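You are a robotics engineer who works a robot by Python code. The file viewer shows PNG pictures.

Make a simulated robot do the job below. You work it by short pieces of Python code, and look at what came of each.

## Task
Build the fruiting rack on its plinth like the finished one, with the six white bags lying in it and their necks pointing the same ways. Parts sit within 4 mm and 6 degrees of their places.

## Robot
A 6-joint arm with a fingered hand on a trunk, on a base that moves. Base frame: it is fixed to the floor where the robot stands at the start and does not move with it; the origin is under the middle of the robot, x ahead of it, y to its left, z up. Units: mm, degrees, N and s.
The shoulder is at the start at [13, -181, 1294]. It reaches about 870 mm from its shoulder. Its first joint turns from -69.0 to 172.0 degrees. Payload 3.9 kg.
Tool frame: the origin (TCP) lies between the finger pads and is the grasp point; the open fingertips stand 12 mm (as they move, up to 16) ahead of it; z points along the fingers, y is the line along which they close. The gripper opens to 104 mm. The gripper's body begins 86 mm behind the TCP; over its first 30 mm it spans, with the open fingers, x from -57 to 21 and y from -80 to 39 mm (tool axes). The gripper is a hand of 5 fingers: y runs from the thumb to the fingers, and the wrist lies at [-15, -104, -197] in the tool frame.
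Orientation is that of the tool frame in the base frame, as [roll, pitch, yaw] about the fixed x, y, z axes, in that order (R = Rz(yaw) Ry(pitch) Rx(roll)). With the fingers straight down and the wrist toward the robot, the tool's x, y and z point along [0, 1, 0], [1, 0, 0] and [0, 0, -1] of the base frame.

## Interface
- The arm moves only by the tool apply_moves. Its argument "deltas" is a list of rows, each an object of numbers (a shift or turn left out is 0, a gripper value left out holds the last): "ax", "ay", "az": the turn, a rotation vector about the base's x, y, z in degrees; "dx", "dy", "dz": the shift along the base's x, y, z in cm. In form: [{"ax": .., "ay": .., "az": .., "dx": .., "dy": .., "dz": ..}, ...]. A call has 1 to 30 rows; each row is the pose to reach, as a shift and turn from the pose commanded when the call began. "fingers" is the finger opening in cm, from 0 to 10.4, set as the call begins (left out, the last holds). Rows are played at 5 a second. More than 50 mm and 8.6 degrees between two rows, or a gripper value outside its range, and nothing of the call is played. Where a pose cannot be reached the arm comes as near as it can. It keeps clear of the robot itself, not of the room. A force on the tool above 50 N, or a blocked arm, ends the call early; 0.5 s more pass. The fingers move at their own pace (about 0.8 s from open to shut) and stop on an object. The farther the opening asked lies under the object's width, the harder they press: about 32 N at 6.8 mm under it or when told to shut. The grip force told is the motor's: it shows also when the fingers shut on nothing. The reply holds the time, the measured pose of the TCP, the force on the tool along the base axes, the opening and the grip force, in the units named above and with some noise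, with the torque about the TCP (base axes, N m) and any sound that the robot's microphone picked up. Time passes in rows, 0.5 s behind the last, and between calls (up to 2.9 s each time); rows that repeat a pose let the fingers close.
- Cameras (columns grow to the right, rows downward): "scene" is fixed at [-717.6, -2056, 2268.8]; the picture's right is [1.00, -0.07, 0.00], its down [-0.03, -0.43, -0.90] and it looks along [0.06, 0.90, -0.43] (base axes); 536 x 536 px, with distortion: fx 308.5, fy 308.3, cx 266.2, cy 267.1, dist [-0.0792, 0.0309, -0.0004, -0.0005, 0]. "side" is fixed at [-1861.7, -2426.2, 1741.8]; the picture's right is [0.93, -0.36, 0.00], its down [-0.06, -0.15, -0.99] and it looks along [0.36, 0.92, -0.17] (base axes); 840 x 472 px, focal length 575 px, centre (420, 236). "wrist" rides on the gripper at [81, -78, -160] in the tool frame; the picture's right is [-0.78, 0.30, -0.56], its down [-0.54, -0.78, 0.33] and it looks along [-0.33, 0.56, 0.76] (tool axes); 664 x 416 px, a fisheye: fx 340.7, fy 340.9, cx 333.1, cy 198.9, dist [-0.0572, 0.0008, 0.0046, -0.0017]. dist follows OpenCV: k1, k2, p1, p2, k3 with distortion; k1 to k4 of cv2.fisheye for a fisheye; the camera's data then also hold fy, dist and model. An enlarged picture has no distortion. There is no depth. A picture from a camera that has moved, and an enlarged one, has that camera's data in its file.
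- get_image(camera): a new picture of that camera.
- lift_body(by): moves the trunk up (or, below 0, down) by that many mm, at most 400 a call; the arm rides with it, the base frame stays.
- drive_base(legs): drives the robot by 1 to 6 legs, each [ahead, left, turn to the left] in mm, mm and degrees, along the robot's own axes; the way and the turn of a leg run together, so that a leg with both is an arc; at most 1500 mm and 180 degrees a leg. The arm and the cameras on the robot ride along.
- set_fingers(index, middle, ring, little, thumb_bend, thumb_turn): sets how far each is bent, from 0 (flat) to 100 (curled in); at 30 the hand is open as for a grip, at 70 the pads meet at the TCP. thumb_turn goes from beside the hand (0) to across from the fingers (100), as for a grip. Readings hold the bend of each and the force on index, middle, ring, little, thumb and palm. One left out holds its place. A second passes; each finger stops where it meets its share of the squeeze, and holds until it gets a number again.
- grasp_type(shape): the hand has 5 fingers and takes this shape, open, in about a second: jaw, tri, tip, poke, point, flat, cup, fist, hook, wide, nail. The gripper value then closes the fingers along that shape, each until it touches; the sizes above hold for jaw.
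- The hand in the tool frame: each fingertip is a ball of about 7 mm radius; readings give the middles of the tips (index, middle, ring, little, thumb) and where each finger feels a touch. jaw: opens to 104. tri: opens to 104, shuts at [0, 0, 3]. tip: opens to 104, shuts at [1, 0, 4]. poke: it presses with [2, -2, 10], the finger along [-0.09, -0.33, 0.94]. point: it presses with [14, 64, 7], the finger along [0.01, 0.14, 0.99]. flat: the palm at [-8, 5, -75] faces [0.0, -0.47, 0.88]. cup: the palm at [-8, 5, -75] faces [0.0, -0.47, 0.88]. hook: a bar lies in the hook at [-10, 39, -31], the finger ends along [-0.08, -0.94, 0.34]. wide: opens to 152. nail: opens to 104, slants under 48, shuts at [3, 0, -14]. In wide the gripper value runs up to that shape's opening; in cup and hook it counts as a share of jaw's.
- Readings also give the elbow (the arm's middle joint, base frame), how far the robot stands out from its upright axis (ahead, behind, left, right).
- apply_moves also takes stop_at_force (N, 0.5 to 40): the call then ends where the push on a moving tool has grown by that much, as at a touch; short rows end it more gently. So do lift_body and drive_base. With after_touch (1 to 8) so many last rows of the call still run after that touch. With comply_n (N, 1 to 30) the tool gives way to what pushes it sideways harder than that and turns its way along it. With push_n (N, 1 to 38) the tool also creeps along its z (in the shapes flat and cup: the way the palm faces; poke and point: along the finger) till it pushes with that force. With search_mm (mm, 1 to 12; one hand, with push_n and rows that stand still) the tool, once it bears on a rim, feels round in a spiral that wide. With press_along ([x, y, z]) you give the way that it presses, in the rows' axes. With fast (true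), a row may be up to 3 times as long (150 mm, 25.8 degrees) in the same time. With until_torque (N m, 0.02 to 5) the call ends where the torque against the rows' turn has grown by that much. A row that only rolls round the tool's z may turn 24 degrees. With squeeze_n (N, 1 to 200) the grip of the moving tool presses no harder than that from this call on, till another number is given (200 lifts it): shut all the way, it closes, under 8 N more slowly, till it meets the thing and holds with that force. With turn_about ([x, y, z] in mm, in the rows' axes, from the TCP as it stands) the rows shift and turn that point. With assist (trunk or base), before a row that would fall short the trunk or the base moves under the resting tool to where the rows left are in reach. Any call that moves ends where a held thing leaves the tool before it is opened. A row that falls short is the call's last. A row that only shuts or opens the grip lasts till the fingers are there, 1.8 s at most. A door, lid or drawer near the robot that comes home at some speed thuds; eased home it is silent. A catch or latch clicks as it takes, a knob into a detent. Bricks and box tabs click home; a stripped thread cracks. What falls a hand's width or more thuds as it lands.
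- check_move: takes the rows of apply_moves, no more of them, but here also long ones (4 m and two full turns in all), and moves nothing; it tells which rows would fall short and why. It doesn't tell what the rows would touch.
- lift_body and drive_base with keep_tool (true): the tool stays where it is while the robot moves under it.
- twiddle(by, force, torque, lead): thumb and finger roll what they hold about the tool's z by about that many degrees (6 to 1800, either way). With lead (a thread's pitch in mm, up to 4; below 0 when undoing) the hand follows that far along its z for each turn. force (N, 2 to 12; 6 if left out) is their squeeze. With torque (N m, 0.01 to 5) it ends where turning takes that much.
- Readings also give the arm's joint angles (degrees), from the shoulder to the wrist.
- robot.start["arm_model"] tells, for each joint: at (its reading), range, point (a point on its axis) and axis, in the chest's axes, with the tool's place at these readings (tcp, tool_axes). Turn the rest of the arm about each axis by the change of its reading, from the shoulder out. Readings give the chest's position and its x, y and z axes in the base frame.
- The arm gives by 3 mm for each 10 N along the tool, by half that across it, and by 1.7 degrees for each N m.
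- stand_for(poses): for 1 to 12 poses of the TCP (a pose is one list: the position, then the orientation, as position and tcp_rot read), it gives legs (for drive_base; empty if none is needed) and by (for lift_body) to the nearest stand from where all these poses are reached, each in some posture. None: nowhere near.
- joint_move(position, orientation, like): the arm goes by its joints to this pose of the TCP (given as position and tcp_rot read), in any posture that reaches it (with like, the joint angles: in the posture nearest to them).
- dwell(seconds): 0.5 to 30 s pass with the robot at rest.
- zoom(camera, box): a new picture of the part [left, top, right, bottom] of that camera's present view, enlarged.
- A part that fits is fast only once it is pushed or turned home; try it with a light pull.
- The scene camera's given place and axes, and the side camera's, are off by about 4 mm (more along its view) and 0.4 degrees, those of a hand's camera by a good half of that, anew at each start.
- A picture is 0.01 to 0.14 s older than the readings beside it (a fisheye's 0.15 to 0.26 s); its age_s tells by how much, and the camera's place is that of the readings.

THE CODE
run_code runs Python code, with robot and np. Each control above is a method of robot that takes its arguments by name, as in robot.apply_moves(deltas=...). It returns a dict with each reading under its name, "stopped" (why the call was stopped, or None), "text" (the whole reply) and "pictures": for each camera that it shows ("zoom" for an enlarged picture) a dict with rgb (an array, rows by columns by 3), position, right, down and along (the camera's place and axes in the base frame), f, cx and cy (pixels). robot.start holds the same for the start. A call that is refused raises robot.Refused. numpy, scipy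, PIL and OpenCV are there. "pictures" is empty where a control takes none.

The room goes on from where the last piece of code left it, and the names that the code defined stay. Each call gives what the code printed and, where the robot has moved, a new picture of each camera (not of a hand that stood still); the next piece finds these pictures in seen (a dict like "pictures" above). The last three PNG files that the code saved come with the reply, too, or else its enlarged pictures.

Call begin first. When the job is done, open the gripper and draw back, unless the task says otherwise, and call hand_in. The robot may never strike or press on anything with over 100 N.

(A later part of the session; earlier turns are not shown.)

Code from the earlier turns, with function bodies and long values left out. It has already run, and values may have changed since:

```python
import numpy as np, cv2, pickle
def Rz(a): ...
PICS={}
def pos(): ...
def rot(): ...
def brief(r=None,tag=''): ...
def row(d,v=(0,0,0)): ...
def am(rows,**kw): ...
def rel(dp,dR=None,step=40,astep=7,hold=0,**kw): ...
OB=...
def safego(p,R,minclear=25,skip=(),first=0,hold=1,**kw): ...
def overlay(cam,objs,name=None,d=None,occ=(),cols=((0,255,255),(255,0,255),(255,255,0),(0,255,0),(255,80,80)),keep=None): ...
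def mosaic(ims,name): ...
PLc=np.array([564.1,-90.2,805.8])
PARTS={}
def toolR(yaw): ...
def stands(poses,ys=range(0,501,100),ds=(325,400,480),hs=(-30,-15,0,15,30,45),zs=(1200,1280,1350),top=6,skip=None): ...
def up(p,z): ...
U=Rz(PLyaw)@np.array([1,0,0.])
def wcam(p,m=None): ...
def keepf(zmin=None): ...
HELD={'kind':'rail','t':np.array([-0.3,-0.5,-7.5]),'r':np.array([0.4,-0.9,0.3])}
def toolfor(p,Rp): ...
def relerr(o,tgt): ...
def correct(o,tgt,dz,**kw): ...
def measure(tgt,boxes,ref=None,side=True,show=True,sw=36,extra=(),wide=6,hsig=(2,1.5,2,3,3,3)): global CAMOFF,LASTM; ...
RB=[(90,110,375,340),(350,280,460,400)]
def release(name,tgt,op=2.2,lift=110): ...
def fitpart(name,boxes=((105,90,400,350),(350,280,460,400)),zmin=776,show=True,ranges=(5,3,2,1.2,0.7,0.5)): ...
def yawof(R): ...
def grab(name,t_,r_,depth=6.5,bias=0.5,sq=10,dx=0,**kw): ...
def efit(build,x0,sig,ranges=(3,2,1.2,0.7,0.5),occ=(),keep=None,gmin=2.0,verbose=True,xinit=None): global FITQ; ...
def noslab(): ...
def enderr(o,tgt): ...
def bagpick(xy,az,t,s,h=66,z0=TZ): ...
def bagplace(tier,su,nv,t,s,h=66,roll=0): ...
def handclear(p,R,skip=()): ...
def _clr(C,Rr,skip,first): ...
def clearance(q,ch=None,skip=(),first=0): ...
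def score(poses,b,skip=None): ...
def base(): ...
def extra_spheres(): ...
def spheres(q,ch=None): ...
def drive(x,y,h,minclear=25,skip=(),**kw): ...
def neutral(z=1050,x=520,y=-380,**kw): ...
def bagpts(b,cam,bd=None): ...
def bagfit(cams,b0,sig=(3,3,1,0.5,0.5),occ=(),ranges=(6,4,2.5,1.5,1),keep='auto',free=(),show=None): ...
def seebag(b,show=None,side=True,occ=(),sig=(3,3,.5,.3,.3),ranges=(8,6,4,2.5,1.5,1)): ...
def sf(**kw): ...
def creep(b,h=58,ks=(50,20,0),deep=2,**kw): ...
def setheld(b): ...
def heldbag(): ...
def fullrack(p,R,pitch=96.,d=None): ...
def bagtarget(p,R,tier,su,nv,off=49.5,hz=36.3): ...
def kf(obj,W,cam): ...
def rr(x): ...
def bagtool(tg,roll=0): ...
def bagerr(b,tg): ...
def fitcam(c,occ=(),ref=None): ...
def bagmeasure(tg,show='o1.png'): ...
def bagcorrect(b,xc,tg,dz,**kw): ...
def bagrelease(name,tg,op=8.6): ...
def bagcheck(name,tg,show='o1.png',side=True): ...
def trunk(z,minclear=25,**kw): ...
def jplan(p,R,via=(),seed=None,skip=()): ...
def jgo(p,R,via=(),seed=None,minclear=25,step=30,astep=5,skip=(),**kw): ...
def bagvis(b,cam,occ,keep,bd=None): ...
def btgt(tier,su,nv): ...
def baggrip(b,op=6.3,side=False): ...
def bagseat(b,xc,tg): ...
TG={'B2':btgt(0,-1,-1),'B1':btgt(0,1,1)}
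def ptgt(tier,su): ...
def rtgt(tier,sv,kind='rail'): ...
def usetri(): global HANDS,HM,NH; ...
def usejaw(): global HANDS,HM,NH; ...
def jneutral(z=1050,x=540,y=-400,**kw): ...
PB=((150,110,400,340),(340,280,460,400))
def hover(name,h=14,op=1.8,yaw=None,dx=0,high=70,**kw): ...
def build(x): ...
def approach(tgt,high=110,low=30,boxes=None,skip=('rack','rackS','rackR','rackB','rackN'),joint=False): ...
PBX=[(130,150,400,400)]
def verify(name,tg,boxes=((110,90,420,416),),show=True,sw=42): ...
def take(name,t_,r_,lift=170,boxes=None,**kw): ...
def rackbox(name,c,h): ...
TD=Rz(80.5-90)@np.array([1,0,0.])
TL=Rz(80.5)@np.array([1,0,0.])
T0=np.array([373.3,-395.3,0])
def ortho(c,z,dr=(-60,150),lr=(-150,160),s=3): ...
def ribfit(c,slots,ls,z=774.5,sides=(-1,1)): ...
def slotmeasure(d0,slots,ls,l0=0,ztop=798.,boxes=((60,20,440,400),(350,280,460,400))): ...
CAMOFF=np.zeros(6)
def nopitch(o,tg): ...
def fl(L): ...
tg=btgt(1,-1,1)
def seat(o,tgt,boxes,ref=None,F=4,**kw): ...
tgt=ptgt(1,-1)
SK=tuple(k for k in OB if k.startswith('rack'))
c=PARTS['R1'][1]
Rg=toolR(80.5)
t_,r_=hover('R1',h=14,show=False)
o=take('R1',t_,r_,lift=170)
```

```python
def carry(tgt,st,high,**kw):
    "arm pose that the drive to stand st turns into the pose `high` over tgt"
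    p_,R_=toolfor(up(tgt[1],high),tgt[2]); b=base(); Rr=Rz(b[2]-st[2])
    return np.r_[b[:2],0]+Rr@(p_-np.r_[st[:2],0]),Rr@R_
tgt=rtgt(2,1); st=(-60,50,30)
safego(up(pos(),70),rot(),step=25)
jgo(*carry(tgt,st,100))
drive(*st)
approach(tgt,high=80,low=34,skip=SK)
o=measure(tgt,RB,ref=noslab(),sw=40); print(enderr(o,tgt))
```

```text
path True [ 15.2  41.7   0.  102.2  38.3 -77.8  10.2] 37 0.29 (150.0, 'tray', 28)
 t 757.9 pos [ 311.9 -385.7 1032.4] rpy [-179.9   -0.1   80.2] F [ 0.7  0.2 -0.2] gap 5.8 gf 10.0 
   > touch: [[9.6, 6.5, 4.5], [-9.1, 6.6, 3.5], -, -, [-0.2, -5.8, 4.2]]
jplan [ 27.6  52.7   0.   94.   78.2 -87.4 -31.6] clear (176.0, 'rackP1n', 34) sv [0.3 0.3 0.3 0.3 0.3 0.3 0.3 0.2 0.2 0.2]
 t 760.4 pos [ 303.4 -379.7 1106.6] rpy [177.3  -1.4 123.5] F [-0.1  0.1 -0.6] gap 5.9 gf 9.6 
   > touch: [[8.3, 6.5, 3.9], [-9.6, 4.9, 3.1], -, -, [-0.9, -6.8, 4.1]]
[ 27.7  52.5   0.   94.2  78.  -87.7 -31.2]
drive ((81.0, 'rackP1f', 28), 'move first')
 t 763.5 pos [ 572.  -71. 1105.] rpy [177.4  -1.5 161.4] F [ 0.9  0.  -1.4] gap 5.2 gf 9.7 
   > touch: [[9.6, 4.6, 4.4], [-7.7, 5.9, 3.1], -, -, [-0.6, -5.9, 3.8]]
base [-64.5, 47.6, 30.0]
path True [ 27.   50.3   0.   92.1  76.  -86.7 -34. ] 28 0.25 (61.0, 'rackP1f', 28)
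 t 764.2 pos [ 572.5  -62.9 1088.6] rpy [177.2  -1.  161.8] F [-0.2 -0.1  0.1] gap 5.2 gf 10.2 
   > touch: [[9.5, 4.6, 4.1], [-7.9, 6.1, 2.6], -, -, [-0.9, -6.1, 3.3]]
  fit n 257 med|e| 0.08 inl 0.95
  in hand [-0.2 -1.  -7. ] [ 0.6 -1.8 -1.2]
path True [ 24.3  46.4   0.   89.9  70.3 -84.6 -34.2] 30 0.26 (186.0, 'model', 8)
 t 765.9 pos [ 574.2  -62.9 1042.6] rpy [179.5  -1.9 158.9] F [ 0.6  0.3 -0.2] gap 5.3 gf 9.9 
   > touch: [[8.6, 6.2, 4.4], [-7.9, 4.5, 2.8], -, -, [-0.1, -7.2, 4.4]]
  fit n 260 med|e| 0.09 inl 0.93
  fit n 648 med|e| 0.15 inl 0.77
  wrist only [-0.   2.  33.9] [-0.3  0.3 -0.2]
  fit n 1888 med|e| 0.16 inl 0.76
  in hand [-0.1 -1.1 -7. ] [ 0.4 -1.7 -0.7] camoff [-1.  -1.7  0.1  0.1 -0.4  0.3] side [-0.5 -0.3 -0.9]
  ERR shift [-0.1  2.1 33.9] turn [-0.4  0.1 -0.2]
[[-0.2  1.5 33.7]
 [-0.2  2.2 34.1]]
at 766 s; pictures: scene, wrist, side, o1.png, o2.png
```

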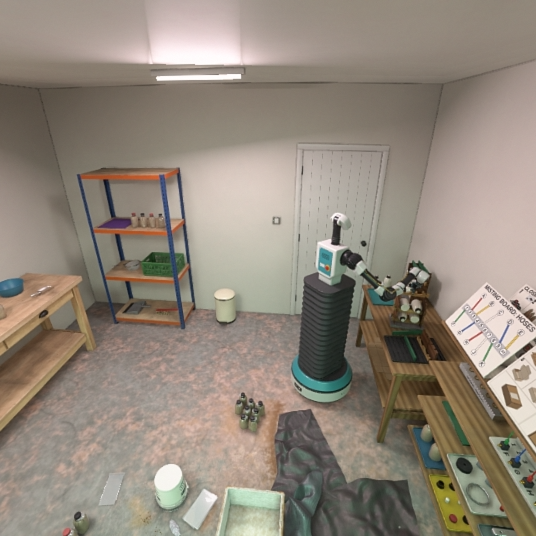

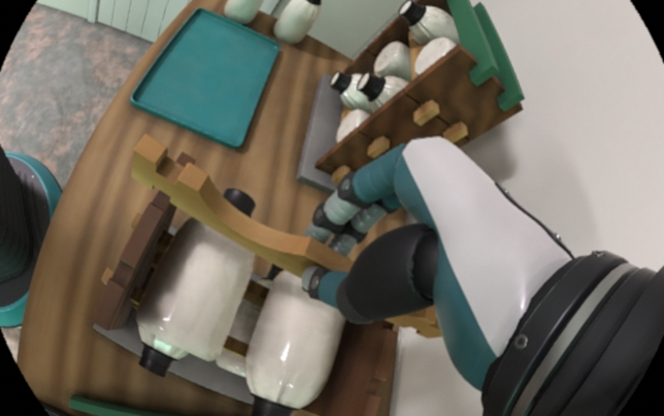

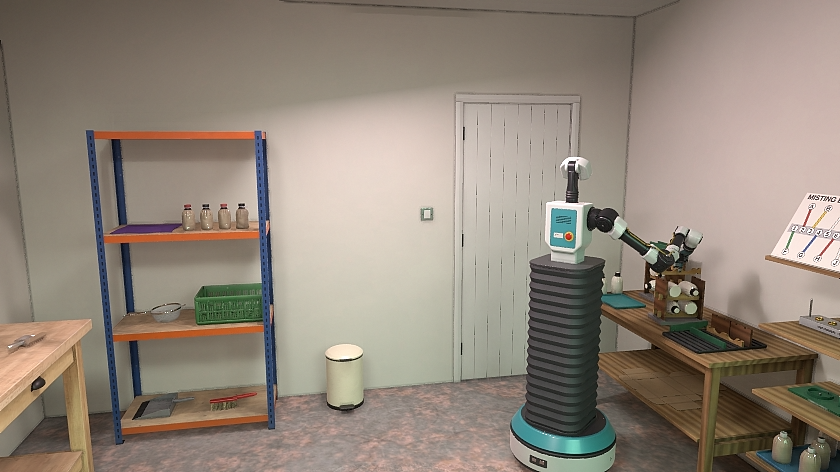

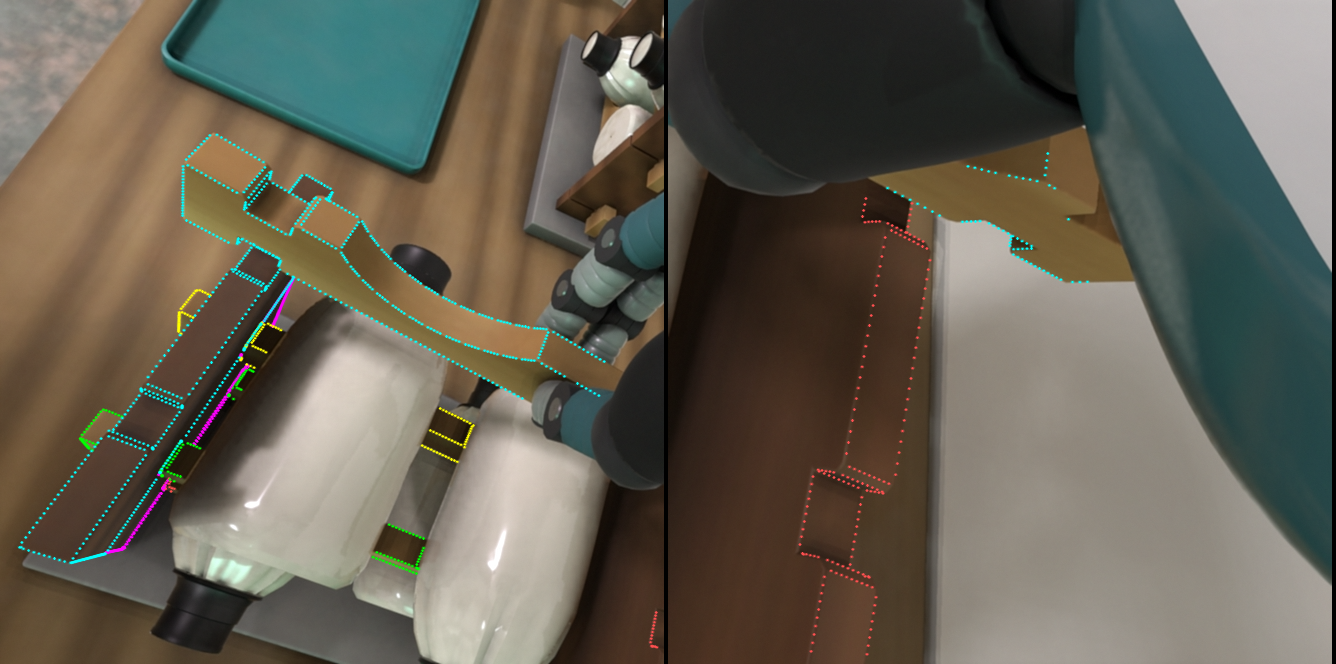

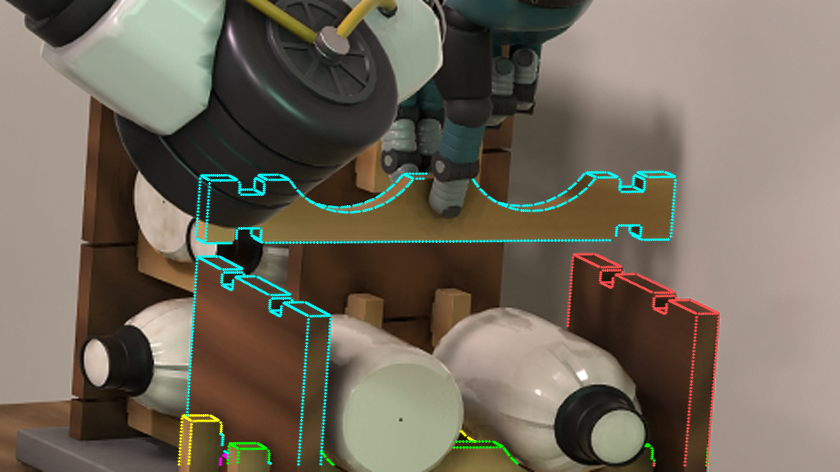

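```python
o=seat(o,tgt,RB,sw=40,side=False)
if enderr(o,tgt)[:,2].max()<1.5:
    release('R1',tgt,lift=90); HELD['kind']=None; TG['R1']=tgt
    verify('R1',tgt)
```

```text
t 767.4 pos [ 575.8  -61.4 1028.8] rpy [180.   -1.9 159. ] F [0.1 0.2 0.3] gap 5.3 gf 10.1 
   > touch: [[8.4, 6.5, 3.7], [-8.4, 5.0, 2.6], -, -, [0.3, -7.3, 3.6]]
  fit n 268 med|e| 0.09 inl 0.95
  fit n 628 med|e| 0.15 inl 0.76
  wrist only [ 0.3 -0.3 20.1] [ 0.1  0.8 -3.2]
  in hand [ 0.  -1.2 -7. ] [ 0.3 -2.4  2.4] camoff [-2.  -0.9  0.1  0.2 -0.4  0.2] side [0. 0. 0.]
  ERR shift [ 0.3 -0.3 20.1] turn [ 0.1  0.8 -3.2]
  ends [-0.3 -5.9 18.7  0.1  5.4 21.5]
 t 769.0 pos [ 576.2  -61.7 1029.1] rpy [180.   -2.5 162. ] F [0.5 0.3 0.5] gap 5.3 gf 9.7 
   > touch: [[7.7, 6.5, 3.9], [-8.6, 4.1, 3.2], -, -, [0.4, -7.6, 4.3]]
  fit n 265 med|e| 0.10 inl 0.94
  fit n 584 med|e| 0.12 inl 0.80
  wrist only [-0.4 -0.4 20.9] [0.2 0.1 0.4]
  in hand [-0.1 -1.2 -7.1] [ 0.4 -2.3  1.8] camoff [-2.  -0.6  0.6  0.2 -0.4  0.2] side [0. 0. 0.]
  ERR shift [-0.4 -0.4 20.9] turn [0.2 0.1 0.4]
  ends [-0.5  0.3 20.7 -0.5 -1.  21.2]
 t 770.4 pos [ 573.6  -61.4 1021.8] rpy [180.   -2.5 162. ] F [0.8 1.  0.1] gap 5.3 gf 10.5 
   > touch: [[8.7, 5.7, 3.9], [-8.8, 4.9, 3.0], -, -, [0.7, -6.5, 4.5]]
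  fit n 264 med|e| 0.09 inl 0.95
  fit n 602 med|e| 0.14 inl 0.78
  wrist only [ 0.1  0.5 12.7] [ 0.2 -0.2  0.3]
  in hand [-0.2 -1.2 -7.1] [ 0.5 -2.   1.8] camoff [-0.3 -1.6 -0.3  0.1 -0.4  0.2] side [0. 0. 0.]
  ERR shift [ 0.1  0.5 12.7] turn [ 0.2 -0.2  0.3]
  ends [ 0.2  1.2 13.   0.2  0.1 12.5]
 t 773.3 pos [ 574.5  -61.2 1008.6] rpy [179.5  -2.7 162.1] F [-0.1  0.3  0.3] gap 5.4 gf 10.0 STOP:stopped in row 11: the force on the tool changed by as much as was asked; the commanded pose now lies on the row's line, as far along as the tool got
   > touch: [[8.0, 5.9, 3.9], [-8.9, 4.7, 2.5], -, -, [-0.2, -7.8, 4.1]]
  fit n 236 med|e| 0.10 inl 0.92
  fit n 556 med|e| 0.20 inl 0.67
  wrist only [0.5 0.6 0.2] [-0.5  0.3  0.3]
  in hand [-0.1 -1.2 -7.1] [ 0.4 -2.5  1.9] camoff [-1.4 -1.8  0.3  0.1 -0.7  0.1] side [0. 0. 0.]
  ERR shift [0.5 0.6 0.2] turn [-0.5  0.3  0.3]
  ends [ 0.3  0.9 -0.4  0.3 -0.2  0.8]
 t 775.2 pos [ 574.2  -62.2 1008. ] rpy [179.5  -2.7 162.1] F [-0.2  0.2  0.4] gap 23.3 gf 0.1 
 t 776.4 pos [ 574.9  -62.2 1028.2] rpy [179.6  -2.7 162.1] F [ 0.6  0.5 -1. ] gap 23.3 gf 0.0 
 t 777.3 pos [ 575.8  -59.3 1098. ] rpy [179.5  -2.7 162.1] F [-0.1  0.4  0.3] gap 23.3 gf 0.0 
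  fit n 1102 med|e| 0.27 inl 0.61
  fit n 2237 med|e| 0.21 inl 0.69
  VERIFY R1 shift [-0.2  0.6  0.3] turn [-0.5 -0.   0.3]
at 777 s; pictures: scene, wrist, side, o1.png
```

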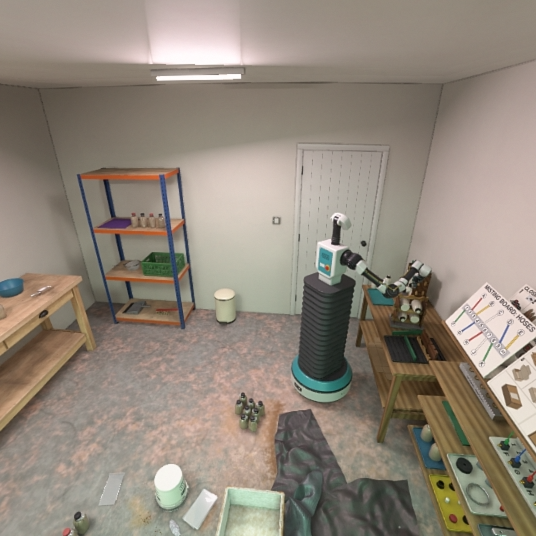

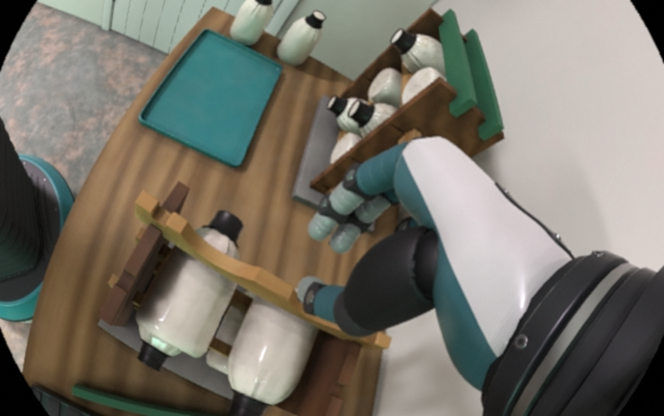

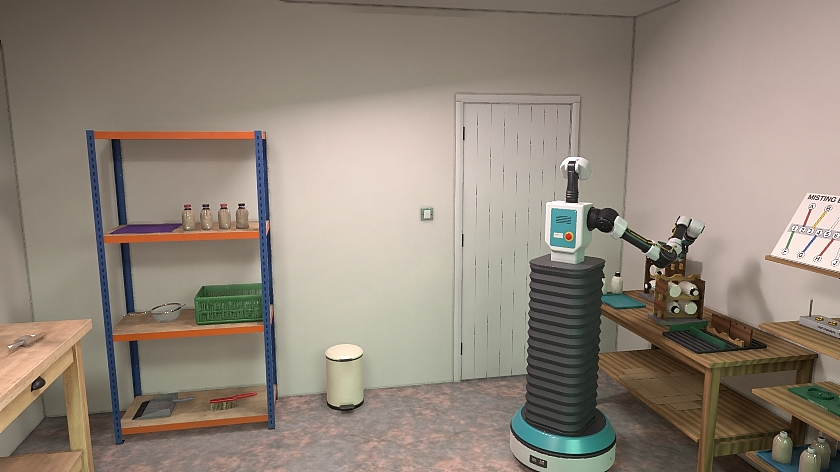

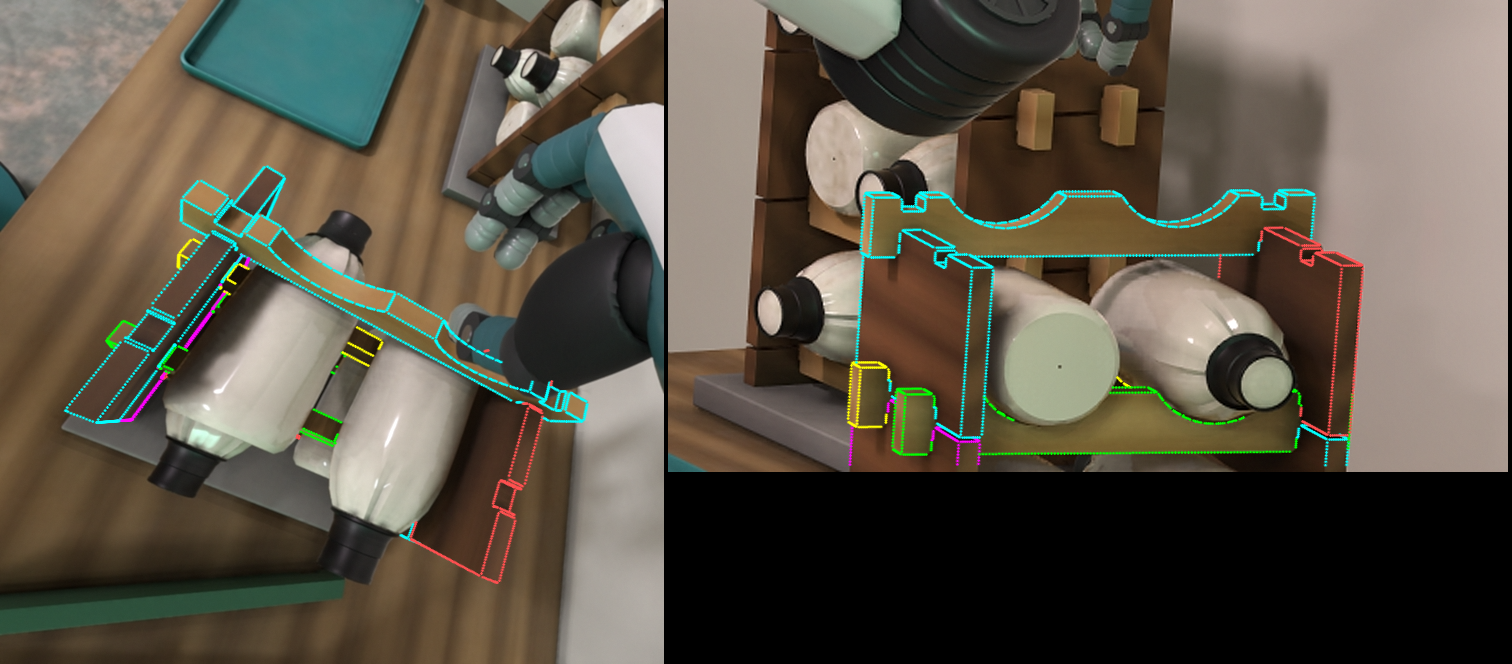

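```python
rackbox('rackR2',PLc+[0,0,193],[123,34,17]); SK=tuple(k for k in OB if k.startswith('rack'))
Rg=toolR(80.5)
for n in('P1L','P1R','R5'): c=PARTS[n][1]; print(n,(c-T0)@TD,(c-T0)@TL)
def slotp(d,l,z): return T0+TD*d+TL*l+[0,0,z]
for dd in(0,32.3,258.4):
    poses=[(slotp(d,l,z),Rg) for d in(193.8,dd) for l in(68,-68) for z in(851,930)]
    print(dd,fl(stands(poses,ys=(-50,0,50,100),ds=(320,360,400),hs=(-15,-8,0,8),zs=(1305,1345),skip=('tray','panels'),top=5)))
```

```text
P1L 195.27340086445363 68.68948905562557
P1R 195.5693070315412 -67.7675603243171
R5 162.80301449043554 -0.09382353656744583
0 [(17, -43, -50, 0, 1305), (16, -43, -50, 0, 1345), (15, 6, 0, -8, 1305), (15, 6, 0, -8, 1345), (14, -2, -50, 0, 1345)]
32.3 [(19, -34, 0, 0, 1305), (18, 15, 50, -8, 1305), (17, -2, -50, 0, 1345), (17, -43, -50, 0, 1305), (16, -43, -50, 0, 1345)]
258.4 [(26, -2, -50, 8, 1305), (19, -2, -50, 8, 1345), (18, 6, 0, 8, 1305), (18, -2, -50, 0, 1305), (8, -43, -50, 8, 1305)]
at 777 s; pictures: none, as the robot has not moved
```

```python
brief(rel([0,0,45],step=25))
jneutral(z=1150,x=520,y=-420)
drive(-2,-40,8)
trunk(1305)
t_,r_=hover('P1L',h=14,boxes=PB[:1],zmin=790,show=False)
assert abs(t_[0])<4 and abs(t_[1])<3
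o=take('P1L',t_,r_,lift=32)
brief(rel(TD*64.6,step=10,hold=2))
SB=((110,130,440,416),)
o,tg=slotmeasure(259.9,(195.3,227.6),np.arange(5,120,10),l0=68.5,ztop=859.,boxes=SB)
mosaic([overlay(wcam(PICS['m0']),[o,tg],keep=keepf()),ortho(wcam(PICS['m0']),774.5,dr=(140,300),lr=(-100,150))],'o1.png')
```

```text
t 778.2 pos [ 574.7  -61.  1141.1] rpy [179.5  -2.7 162.1] F [-0.3  0.1  0. ] gap 23.3 gf 0.1 
jplan [ 31.7  42.3   0.  103.5  42.2 -94.6   9.2] clear (113.0, 'rackR2', 2) sv [0.2 0.3 0.3 0.3 0.3 0.3 0.3 0.3 0.3 0.3]
 t 780.8 pos [ 598.2  -60.1 1148.6] rpy [179.9  -0.2 120. ] F [ 0.  -0.2 -0.4] gap 23.3 gf 0.1 
[ 31.7  42.3   0.  103.6  42.1 -94.6   9.2]
drive ((123.0, 'rackR2', 1), 'turn first')
 t 783.8 pos [ 574.2 -378.8 1148.4] rpy [179.9  -0.1  98.5] F [0.6 0.5 0.7] gap 23.3 gf 0.1 
base [-2.5, -34.7, 8.3]
 t 785.0 pos [ 574.8 -379.7 1105.9] rpy [179.8  -0.1  98.5] F [0.  0.9 0.7] gap 23.3 gf 0.1 
chest [-27.4, -44.0, 1306.6] [-409.0, 48.0]
path True [ 17.6  25.9   0.   93.9  14.5 -75.6  19. ] 25 0.27 (133.0, 'rackN1', 12)
 t 786.7 pos [ 574.5 -360.   927.9] rpy [-179.8    0.2   80.6] F [-0.6 -0.5 -0.5] gap 16.6 gf 0.0 
path True [ 15.8  23.1   0.   86.5  12.2 -66.6  17.5] 44 0.43 (93.0, 'rackN1', 12)
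 t 787.7 pos [ 579.3 -358.8  874.1] rpy [179.8   0.   80.6] F [-1.1  0.3 -0.5] gap 16.6 gf 0.1 
  fit n 142 med|e| 0.12 inl 0.94
  d [-1.5  1.4  1.  -0.3  0.1 -0.1] sd [0.2 0.3 0.7 0.5 0.2 0.2]
   P1L [ 575.7 -361.   859.8] in tool [-2.8 -3.3 14.3] [ 0.5  0.3 -0.1]
Traceback (most recent call last):
  File "code161", line 6, in <module>
    assert abs(t_[0])<4 and abs(t_[1])<3
           ^^^^^^^^^^^^^^^^^^^^^^^^^^^^^
AssertionError
at 788 s; pictures: scene, wrist, side, 1063_zoom.png
```

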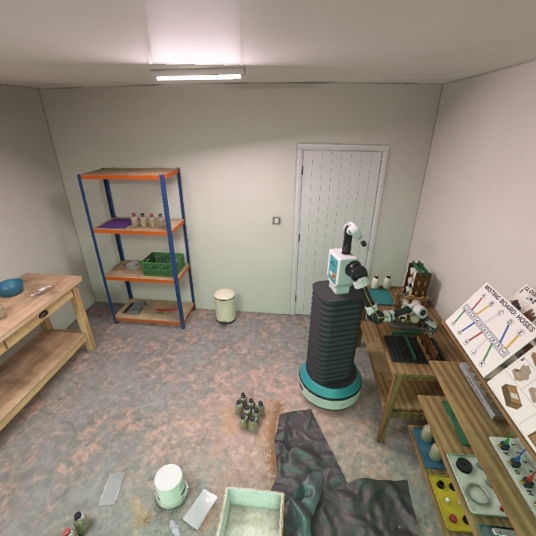

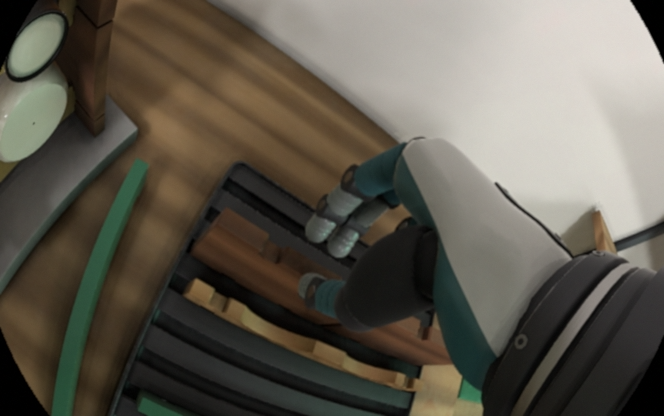

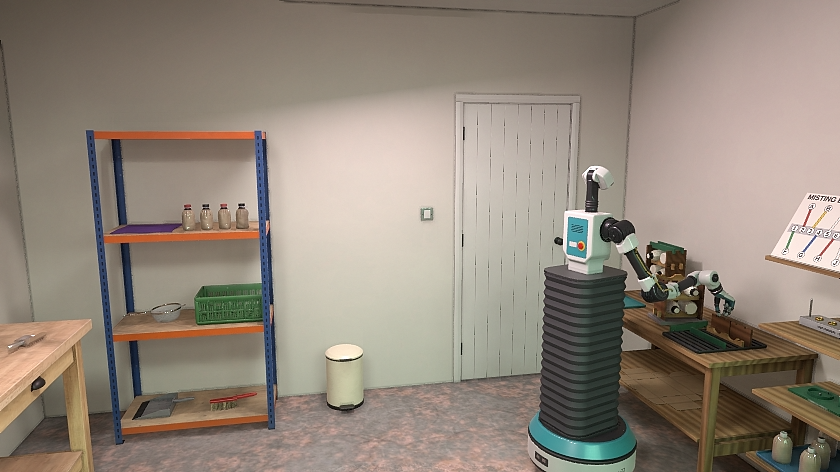

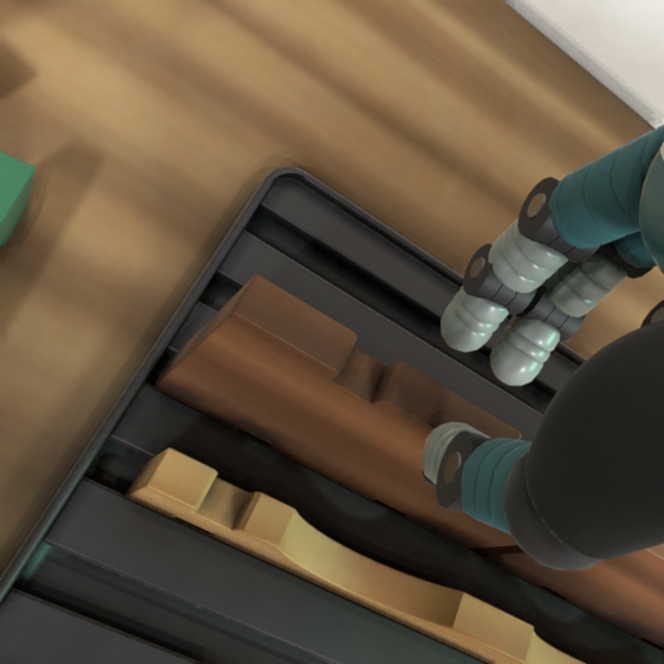

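```python
brief(rel(rot()@[t_[0],t_[1]+0.5,0],hold=2))
t_,r_=fitpart('P1L',boxes=PB[:1],zmin=790,show=False)
assert abs(t_[0])<3 and abs(t_[1])<2.5
o=take('P1L',t_,r_,lift=32)
brief(rel(TD*64.6,step=10,hold=2))
SB=((110,130,440,416),)
o,tg=slotmeasure(259.9,(195.3,227.6),np.arange(5,120,10),l0=68.5,ztop=859.,boxes=SB)
mosaic([overlay(wcam(PICS['m0']),[o,tg],keep=keepf()),ortho(wcam(PICS['m0']),774.5,dr=(-32.3+32.3*5+1.5,300),lr=(-100,150))],'o1.png')
```

```text
t 788.4 pos [ 575.7 -360.3  872.2] rpy [179.8   0.   80.6] F [ 0.   0.  -0.4] gap 16.6 gf 0.0 
  fit n 143 med|e| 0.09 inl 0.90
  d [ 1.5  0.7 -0.4 -0.2  0.2 -0.1] sd [0.1 0.3 0.5 0.7 0.2 0.2]
   P1L [ 575.2 -359.4  859.4] in tool [ 0.8 -0.7 12.8] [0.3 0.1 0. ]
 t 789.1 pos [ 576.9 -359.8  869.9] rpy [179.8   0.   80.6] F [-0.3  0.1 -0.3] gap 16.6 gf 0.0 
  fit n 150 med|e| 0.09 inl 0.97
  d [ 0.5 -1.   0.3 -0.4  0.1 -0. ] sd [0.1 0.3 0.6 0.4 0.2 0.2]
   P1L [ 576.3 -359.1  859.7] in tool [ 0.6 -0.7 10.2] [-0.1  0.   0.1]
 t 790.8 pos [ 576.  -360.4  852.5] rpy [179.8   0.   80.6] F [ 0.  -0.8 -0.4] gap 16.6 gf 0.0 
 t 792.4 pos [ 576.  -360.4  852.4] rpy [179.7   0.   80.6] F [ 0.   0.6 -0.3] gap 6.5 gf 12.4 
   > touch: [[8.5, 5.9, 3.3], [-7.9, 5.3, 4.4], -, -, [0.1, -6.6, 3.3]]
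[4.3, 6.9, 0.1, 0.1, 11.0, 0.1]
 t 793.8 pos [ 575.5 -359.5  873.1] rpy [179.7   0.   80.6] F [-0.1 -0.8 -1.8] gap 6.6 gf 11.9 
   > touch: [[8.5, 6.5, 5.1], [-8.7, 4.3, 4.3], -, -, [0.8, -5.4, 3.7]]
 t 794.3 pos [ 575.7 -361.1  884.9] rpy [179.7   0.   80.6] F [-0.1  0.1 -1.6] gap 6.7 gf 12.2 
   > touch: [[8.1, 6.1, 3.9], [-10.1, 5.1, 4.1], -, -, [-0.7, -5.9, 2.1]]
  fit n 219 med|e| 0.08 inl 0.95
  in hand [ 0.2 -1.3 -8. ] [ 0.1 -0.4  3.6]
 t 796.4 pos [ 641.3 -370.7  884.2] rpy [179.8   0.   80.6] F [-0.5  0.5 -1.3] gap 6.7 gf 12.2 
   > touch: [[8.1, 6.3, 4.9], [-8.8, 5.6, 3.6], -, -, [-0.9, -6.4, 3.3]]
  fit n 212 med|e| 0.11 inl 0.81
  ribs n 48 off -0.11 slope 0.46 halfw 6.32 med 0.11
  ends [ 0.1 -0.1 32.6  0.1  1.8 32.4] turn [-0.2 -0.2 -2. ]
at 796 s; pictures: scene, wrist, side, o1.png
```

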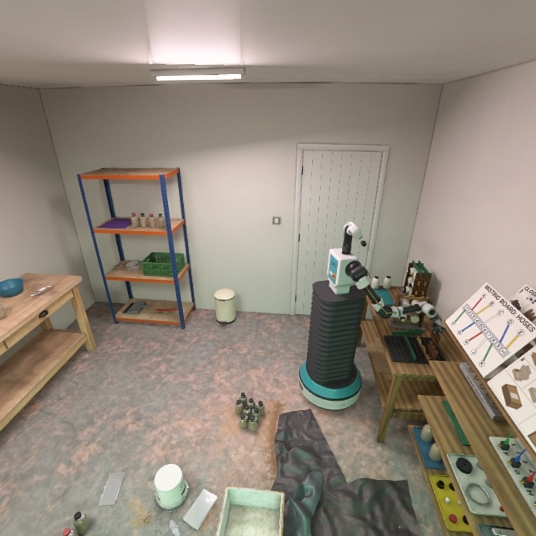

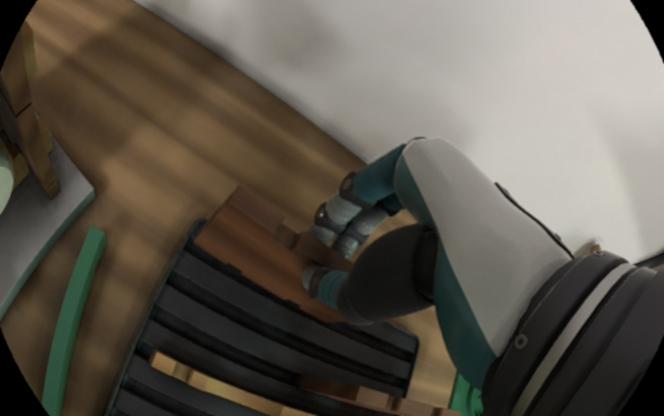

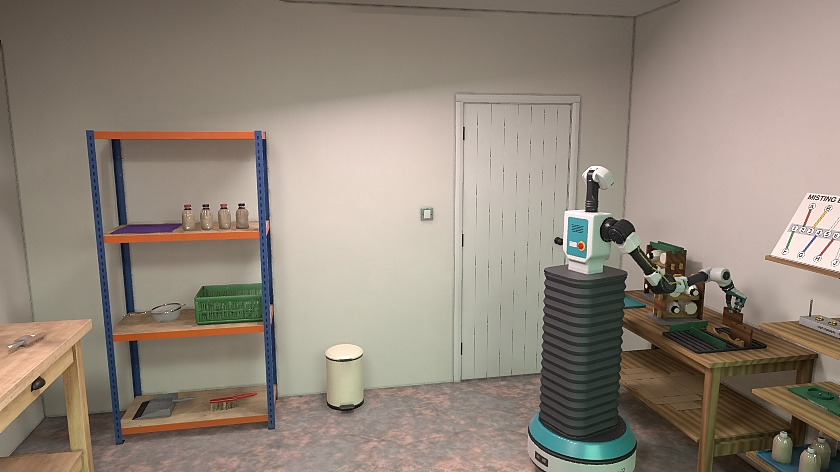

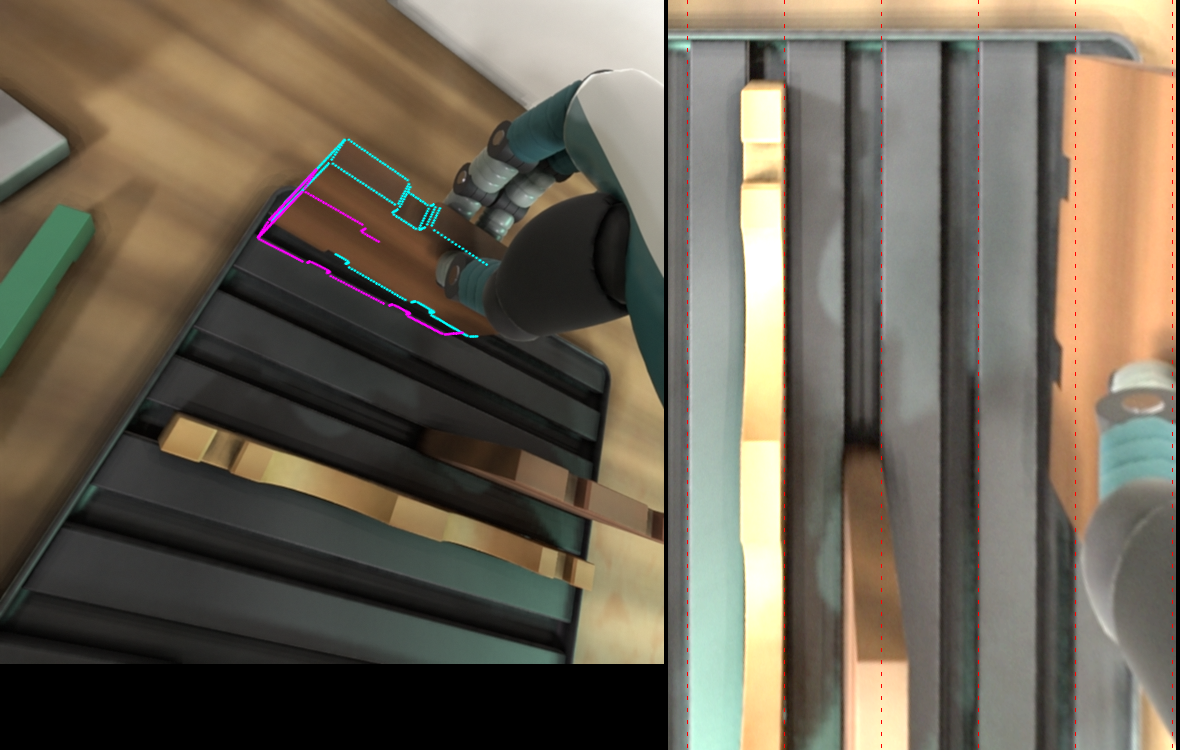

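```python
def toslot(d0,slots,ls,l0,ztop,boxes,name):
    CAMOFF[:]=0
    ms=lambda: slotmeasure(d0,slots,ls,l0=l0,ztop=ztop,boxes=boxes)
    o,tg=ms()
    for it in range(4):
        correct(o,tg,15,step=4,astep=0.8,stop_at_force=4); o,tg=ms(); e=enderr(o,tg)
        if np.abs(e[:,1]).max()<0.6 and abs(e[0,0])<1.5 and abs(relerr(o,tg)[1][2])<0.6: break
    r=rel([0,0,-e[:,2].mean()-2],step=1.5,stop_at_force=2.5); brief(r); o,tg=ms(); e=enderr(o,tg)
    if e[:,2].mean()>6:
        rows=[row(TD*d) for d in(0,-0.5,-1,-1.4,-1,-0.5,0,0.5,1,1.4,1,0.5,0,0)]
        r=am(rows,push_n=2,press_along=[0,0,-1]); brief(r); o,tg=ms(); e=enderr(o,tg)
        if e[:,2].mean()>1: r=rel([0,0,-e[:,2].mean()-2],step=1.5,stop_at_force=3); brief(r); o,tg=ms()
    mosaic([overlay(wcam(PICS['m0']),[o],keep=keepf())],'o1.png')
    return o,tg
o,tg=toslot(259.9,(195.3,227.6),np.arange(5,120,10),68,859.5,SB,'P1L')
```

```text
fit n 210 med|e| 0.10 inl 0.81
  ribs n 48 off -0.13 slope 0.47 halfw 6.31 med 0.11
  ends [ 0.6 -0.2 32.   0.6  1.8 31.8] turn [-0.2 -0.2 -2. ]
 t 798.6 pos [ 640.4 -372.4  869.5] rpy [-179.8    0.    82.7] F [-0.2 -0.3  0. ] gap 6.9 gf 11.8 
   > touch: [[7.8, 6.2, 4.2], [-10.1, 5.1, 3.8], -, -, [-1.3, -6.1, 3.0]]
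  fit n 218 med|e| 0.12 inl 0.87
  ribs n 48 off -0.96 slope 0.07 halfw 6.39 med 0.10
  ends [-1.1  1.6 18.  -1.1  1.  17.7] turn [ 0.3 -0.4  0.6]
 t 799.7 pos [ 641.4 -370.7  865. ] rpy [179.8   0.4  82.1] F [ 1.1 -0.5 -0.9] gap 7.5 gf 11.6 
   > touch: [[8.0, 5.4, 3.4], [-9.2, 5.1, 4.2], -, -, [-1.0, -7.9, 3.2]]
  fit n 216 med|e| 0.12 inl 0.81
  ribs n 48 off -0.85 slope 0.27 halfw 6.34 med 0.15
  ends [-0.7  0.1 13.2 -0.7 -1.1 13.8] turn [-0.9  0.6  1.3]
 t 800.9 pos [ 643.1 -371.9  867.4] rpy [-179.5   -0.2   81. ] F [-0.4  0.5 -1.1] gap 7.5 gf 12.4 
   > touch: [[8.4, 5.4, 4.8], [-7.6, 4.6, 4.0], -, -, [-0.7, -6.5, 2.9]]
  fit n 220 med|e| 0.13 inl 0.88
  ribs n 48 off -0.18 slope 0.24 halfw 6.36 med 0.11
  ends [ 0.1 -0.7 16.4  0.1 -1.1 16.2] turn [-0.5 -0.2  0.4]
 t 801.7 pos [ 642.6 -371.1  864.2] rpy [-178.9   -0.3   80.6] F [-0.5  0.1 -0.6] gap 7.5 gf 12.2 
   > touch: [[8.1, 4.8, 3.4], [-8.6, 5.5, 3.3], -, -, [-1.5, -7.4, 3.2]]
  fit n 220 med|e| 0.13 inl 0.85
  ribs n 48 off -0.80 slope -0.10 halfw 6.31 med 0.15
  ends [ 1.  -0.4 13.1  1.  -0.3 12.8] turn [ 0.1 -0.4 -0.1]
 t 804.1 pos [ 641.7 -371.   851.1] rpy [-179.    -0.3   80.5] F [-0.3 -1.1  0.1] gap 7.5 gf 12.5 
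   > touch: [[8.0, 4.9, 3.7], [-7.7, 4.7, 4.0], -, -, [-0.6, -6.9, 2.8]]
  fit n 216 med|e| 0.13 inl 0.84
  ribs n 48 off -0.99 slope 0.22 halfw 6.32 med 0.16
  ends [ 0.8 -0.   0.5  0.8  0.3  0.6] turn [-0.4  0.1 -0.3]
at 804 s; pictures: scene, wrist, side, o1.png
```

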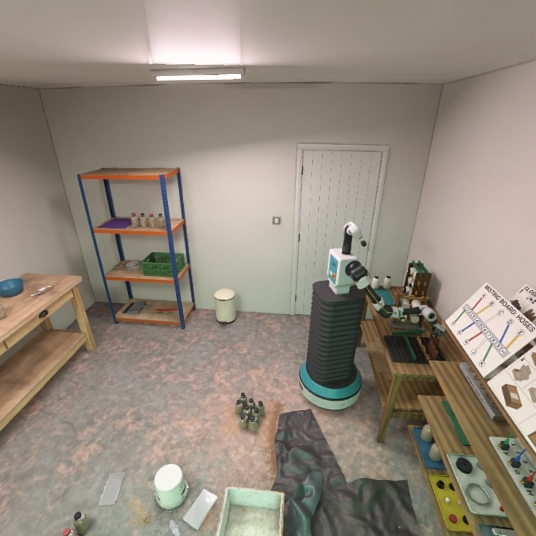

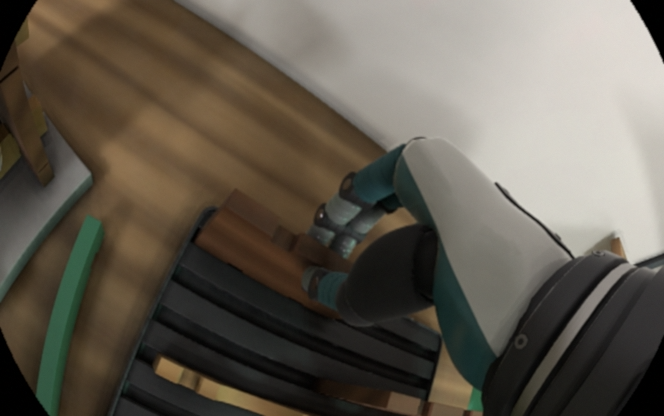

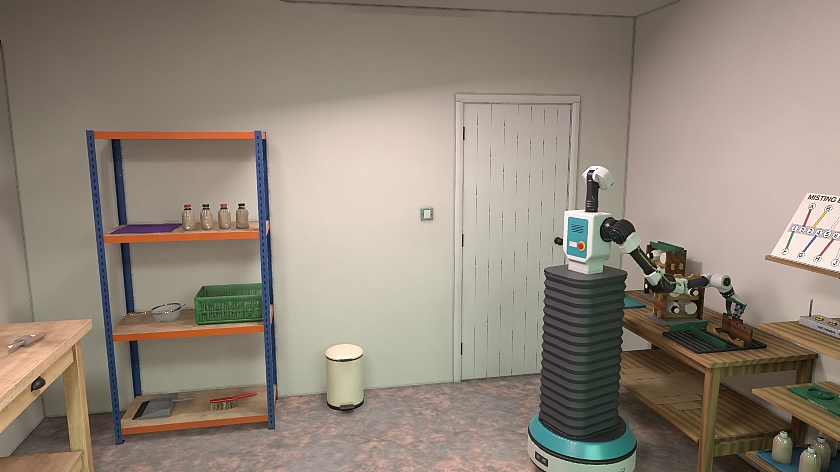

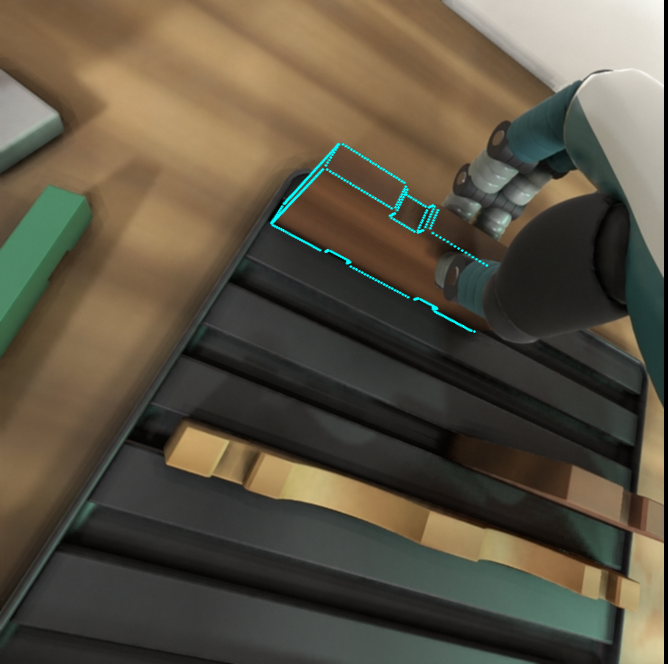

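```python
brief(rel([0,0,-3],step=1,stop_at_force=2.5))
def letgo(name,tg,lift=60):
    r=am([row([0,0,0])]*4,fingers=2.0); brief(r)
    brief(rel([0,0,20],step=5)); brief(rel([0,0,lift-20],step=20)); HELD['kind']=None
    PARTS[name]=[tg[0],tg[1].copy(),tg[2]]
letgo('P1L',tg)
def centre(name,t_,**kw):
    if abs(t_[0])>1.5 or abs(t_[1]+0.5)>1.2:
        assert abs(t_[0])<6 and abs(t_[1])<6
        brief(rel(rot()@[t_[0],t_[1]+0.5,0],hold=2))
    return fitpart(name,show=False,**kw)
t_,r_=hover('P1R',h=15,boxes=PB[:1],zmin=790,show=False)
t_,r_=centre('P1R',t_,boxes=PB[:1],zmin=790)
assert abs(t_[0])<3 and abs(t_[1])<2.5
o=take('P1R',t_,r_,lift=32)
brief(rel(TD*64.6-TL*1.0,step=10,hold=2))
o,tg=slotmeasure(259.9,(195.3,227.6),np.arange(-115,20,10),l0=-68,ztop=859.5,boxes=SB)
mosaic([overlay(wcam(PICS['m0']),[o,tg],keep=keepf())],'o1.png')
```

```text
t 805.2 pos [ 643.8 -370.6  851.8] rpy [-178.8   -0.3   80.5] F [ 0.3 -0.7  1.2] gap 7.5 gf 11.8 STOP:stopped in row 3: the force on the tool changed by as much as was asked; the commanded pose now lies on the row's line, as far along as the tool got
   > touch: [[8.1, 4.7, 4.3], [-8.1, 4.5, 3.5], -, -, [-0.9, -7.3, 2.6]]
 t 806.9 pos [ 642.4 -371.   850.9] rpy [-178.8   -0.3   80.5] F [ 0.8 -0.4 -0.8] gap 20.1 gf 0.1 
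 t 808.1 pos [ 642.9 -370.3  870.9] rpy [-179.    -0.3   80.5] F [ 0.7 -0.2  0.2] gap 20.1 gf 0.0 
 t 808.9 pos [ 642.  -371.3  909.9] rpy [-179.    -0.3   80.5] F [-0.4 -0.6 -0.5] gap 20.1 gf 0.0 
path True [  9.9  47.9   0.   87.2  36.9 -62.1  18. ] 46 0.29 (139.0, 'table', 2)
 t 810.5 pos [ 557.3 -493.   929.2] rpy [-179.9    0.2   80.4] F [0.5 0.  0.7] gap 18.0 gf 0.1 
path True [ 10.7  42.1   0.   79.7  33.4 -56.3  13.4] 55 0.31 (182.0, 'shelf', 27)
 t 811.7 pos [ 553.4 -495.4  869.8] rpy [-179.9    0.2   80.4] F [0.7 0.3 0. ] gap 18.0 gf 0.0 
  fit n 147 med|e| 0.10 inl 0.98
  d [-0.2  1.3  1.  -0.1 -0.   0.1] sd [0.1 0.2 0.5 0.7 0.2 0.2]
   P1R [ 553.7 -494.4  857.9] in tool [ 1.1  0.2 11.9] [-0.2  0.2 -0.2]
  fit n 148 med|e| 0.11 inl 0.95
  d [0.1 0.2 0.4 0.  0.  0. ] sd [0.1 0.3 0.5 0.7 0.2 0.2]
   P1R [ 553.5 -494.2  858.3] in tool [ 1.2 -0.  11.5] [-0.1  0.2 -0.3]
 t 812.3 pos [ 554.4 -494.1  868.6] rpy [180.    0.   80.9] F [ 0.   0.3 -0.7] gap 18.0 gf 0.0 
  fit n 149 med|e| 0.12 inl 0.94
  d [ 0.9 -0.5  0.3  0.  -0.1 -0.1] sd [0.1 0.3 0.6 0.5 0.2 0.2]
   P1R [ 554.2 -493.4  858.5] in tool [ 0.7 -0.3 10.1] [-0.   0.1  0.3]
 t 813.9 pos [ 552.3 -495.1  851.9] rpy [-179.9    0.    80.9] F [0.4 0.3 0. ] gap 18.0 gf 0.1 
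 t 815.4 pos [ 552.3 -495.   851.8] rpy [180.    0.   80.9] F [0.4 0.2 1.1] gap 7.3 gf 12.1 
   > touch: [[7.7, 6.6, 4.4], [-8.3, 7.1, 3.8], -, -, [0.2, -5.6, 3.5]]
[5.8, 6.0, 0.0, 0.1, 11.6, 0.0]
 t 816.8 pos [ 553.3 -494.2  872.3] rpy [180.    0.   80.9] F [ 0.   0.4 -1.1] gap 6.5 gf 12.2 
   > touch: [[8.3, 6.5, 3.8], [-8.2, 7.5, 3.5], -, -, [1.2, -4.5, 3.5]]
 t 817.5 pos [ 553.  -493.6  882.9] rpy [180.    0.   80.9] F [-0.4 -0.2 -1. ] gap 6.5 gf 11.8 
   > touch: [[7.6, 6.6, 4.1], [-8.0, 7.2, 3.9], -, -, [-0.4, -4.9, 2.7]]
  fit n 220 med|e| 0.08 inl 0.97
  in hand [ 0.6  0.2 -6.7] [ 1.2  0.1 -0.1]
 t 819.4 pos [ 618.  -506.6  884.6] rpy [-179.9    0.    80.9] F [-0.4  0.  -1.1] gap 6.5 gf 12.0 
   > touch: [[8.5, 6.5, 3.8], [-8.0, 7.1, 4.3], -, -, [-0.2, -5.3, 2.8]]
  fit n 217 med|e| 0.11 inl 0.89
  ribs n 56 off 0.40 slope 0.07 halfw 6.46 med 0.07
  ends [-1.   2.6 31.4 -1.   2.1 31.6] turn [1.  0.2 0.5]
at 819 s; pictures: scene, wrist, side, o1.png
```

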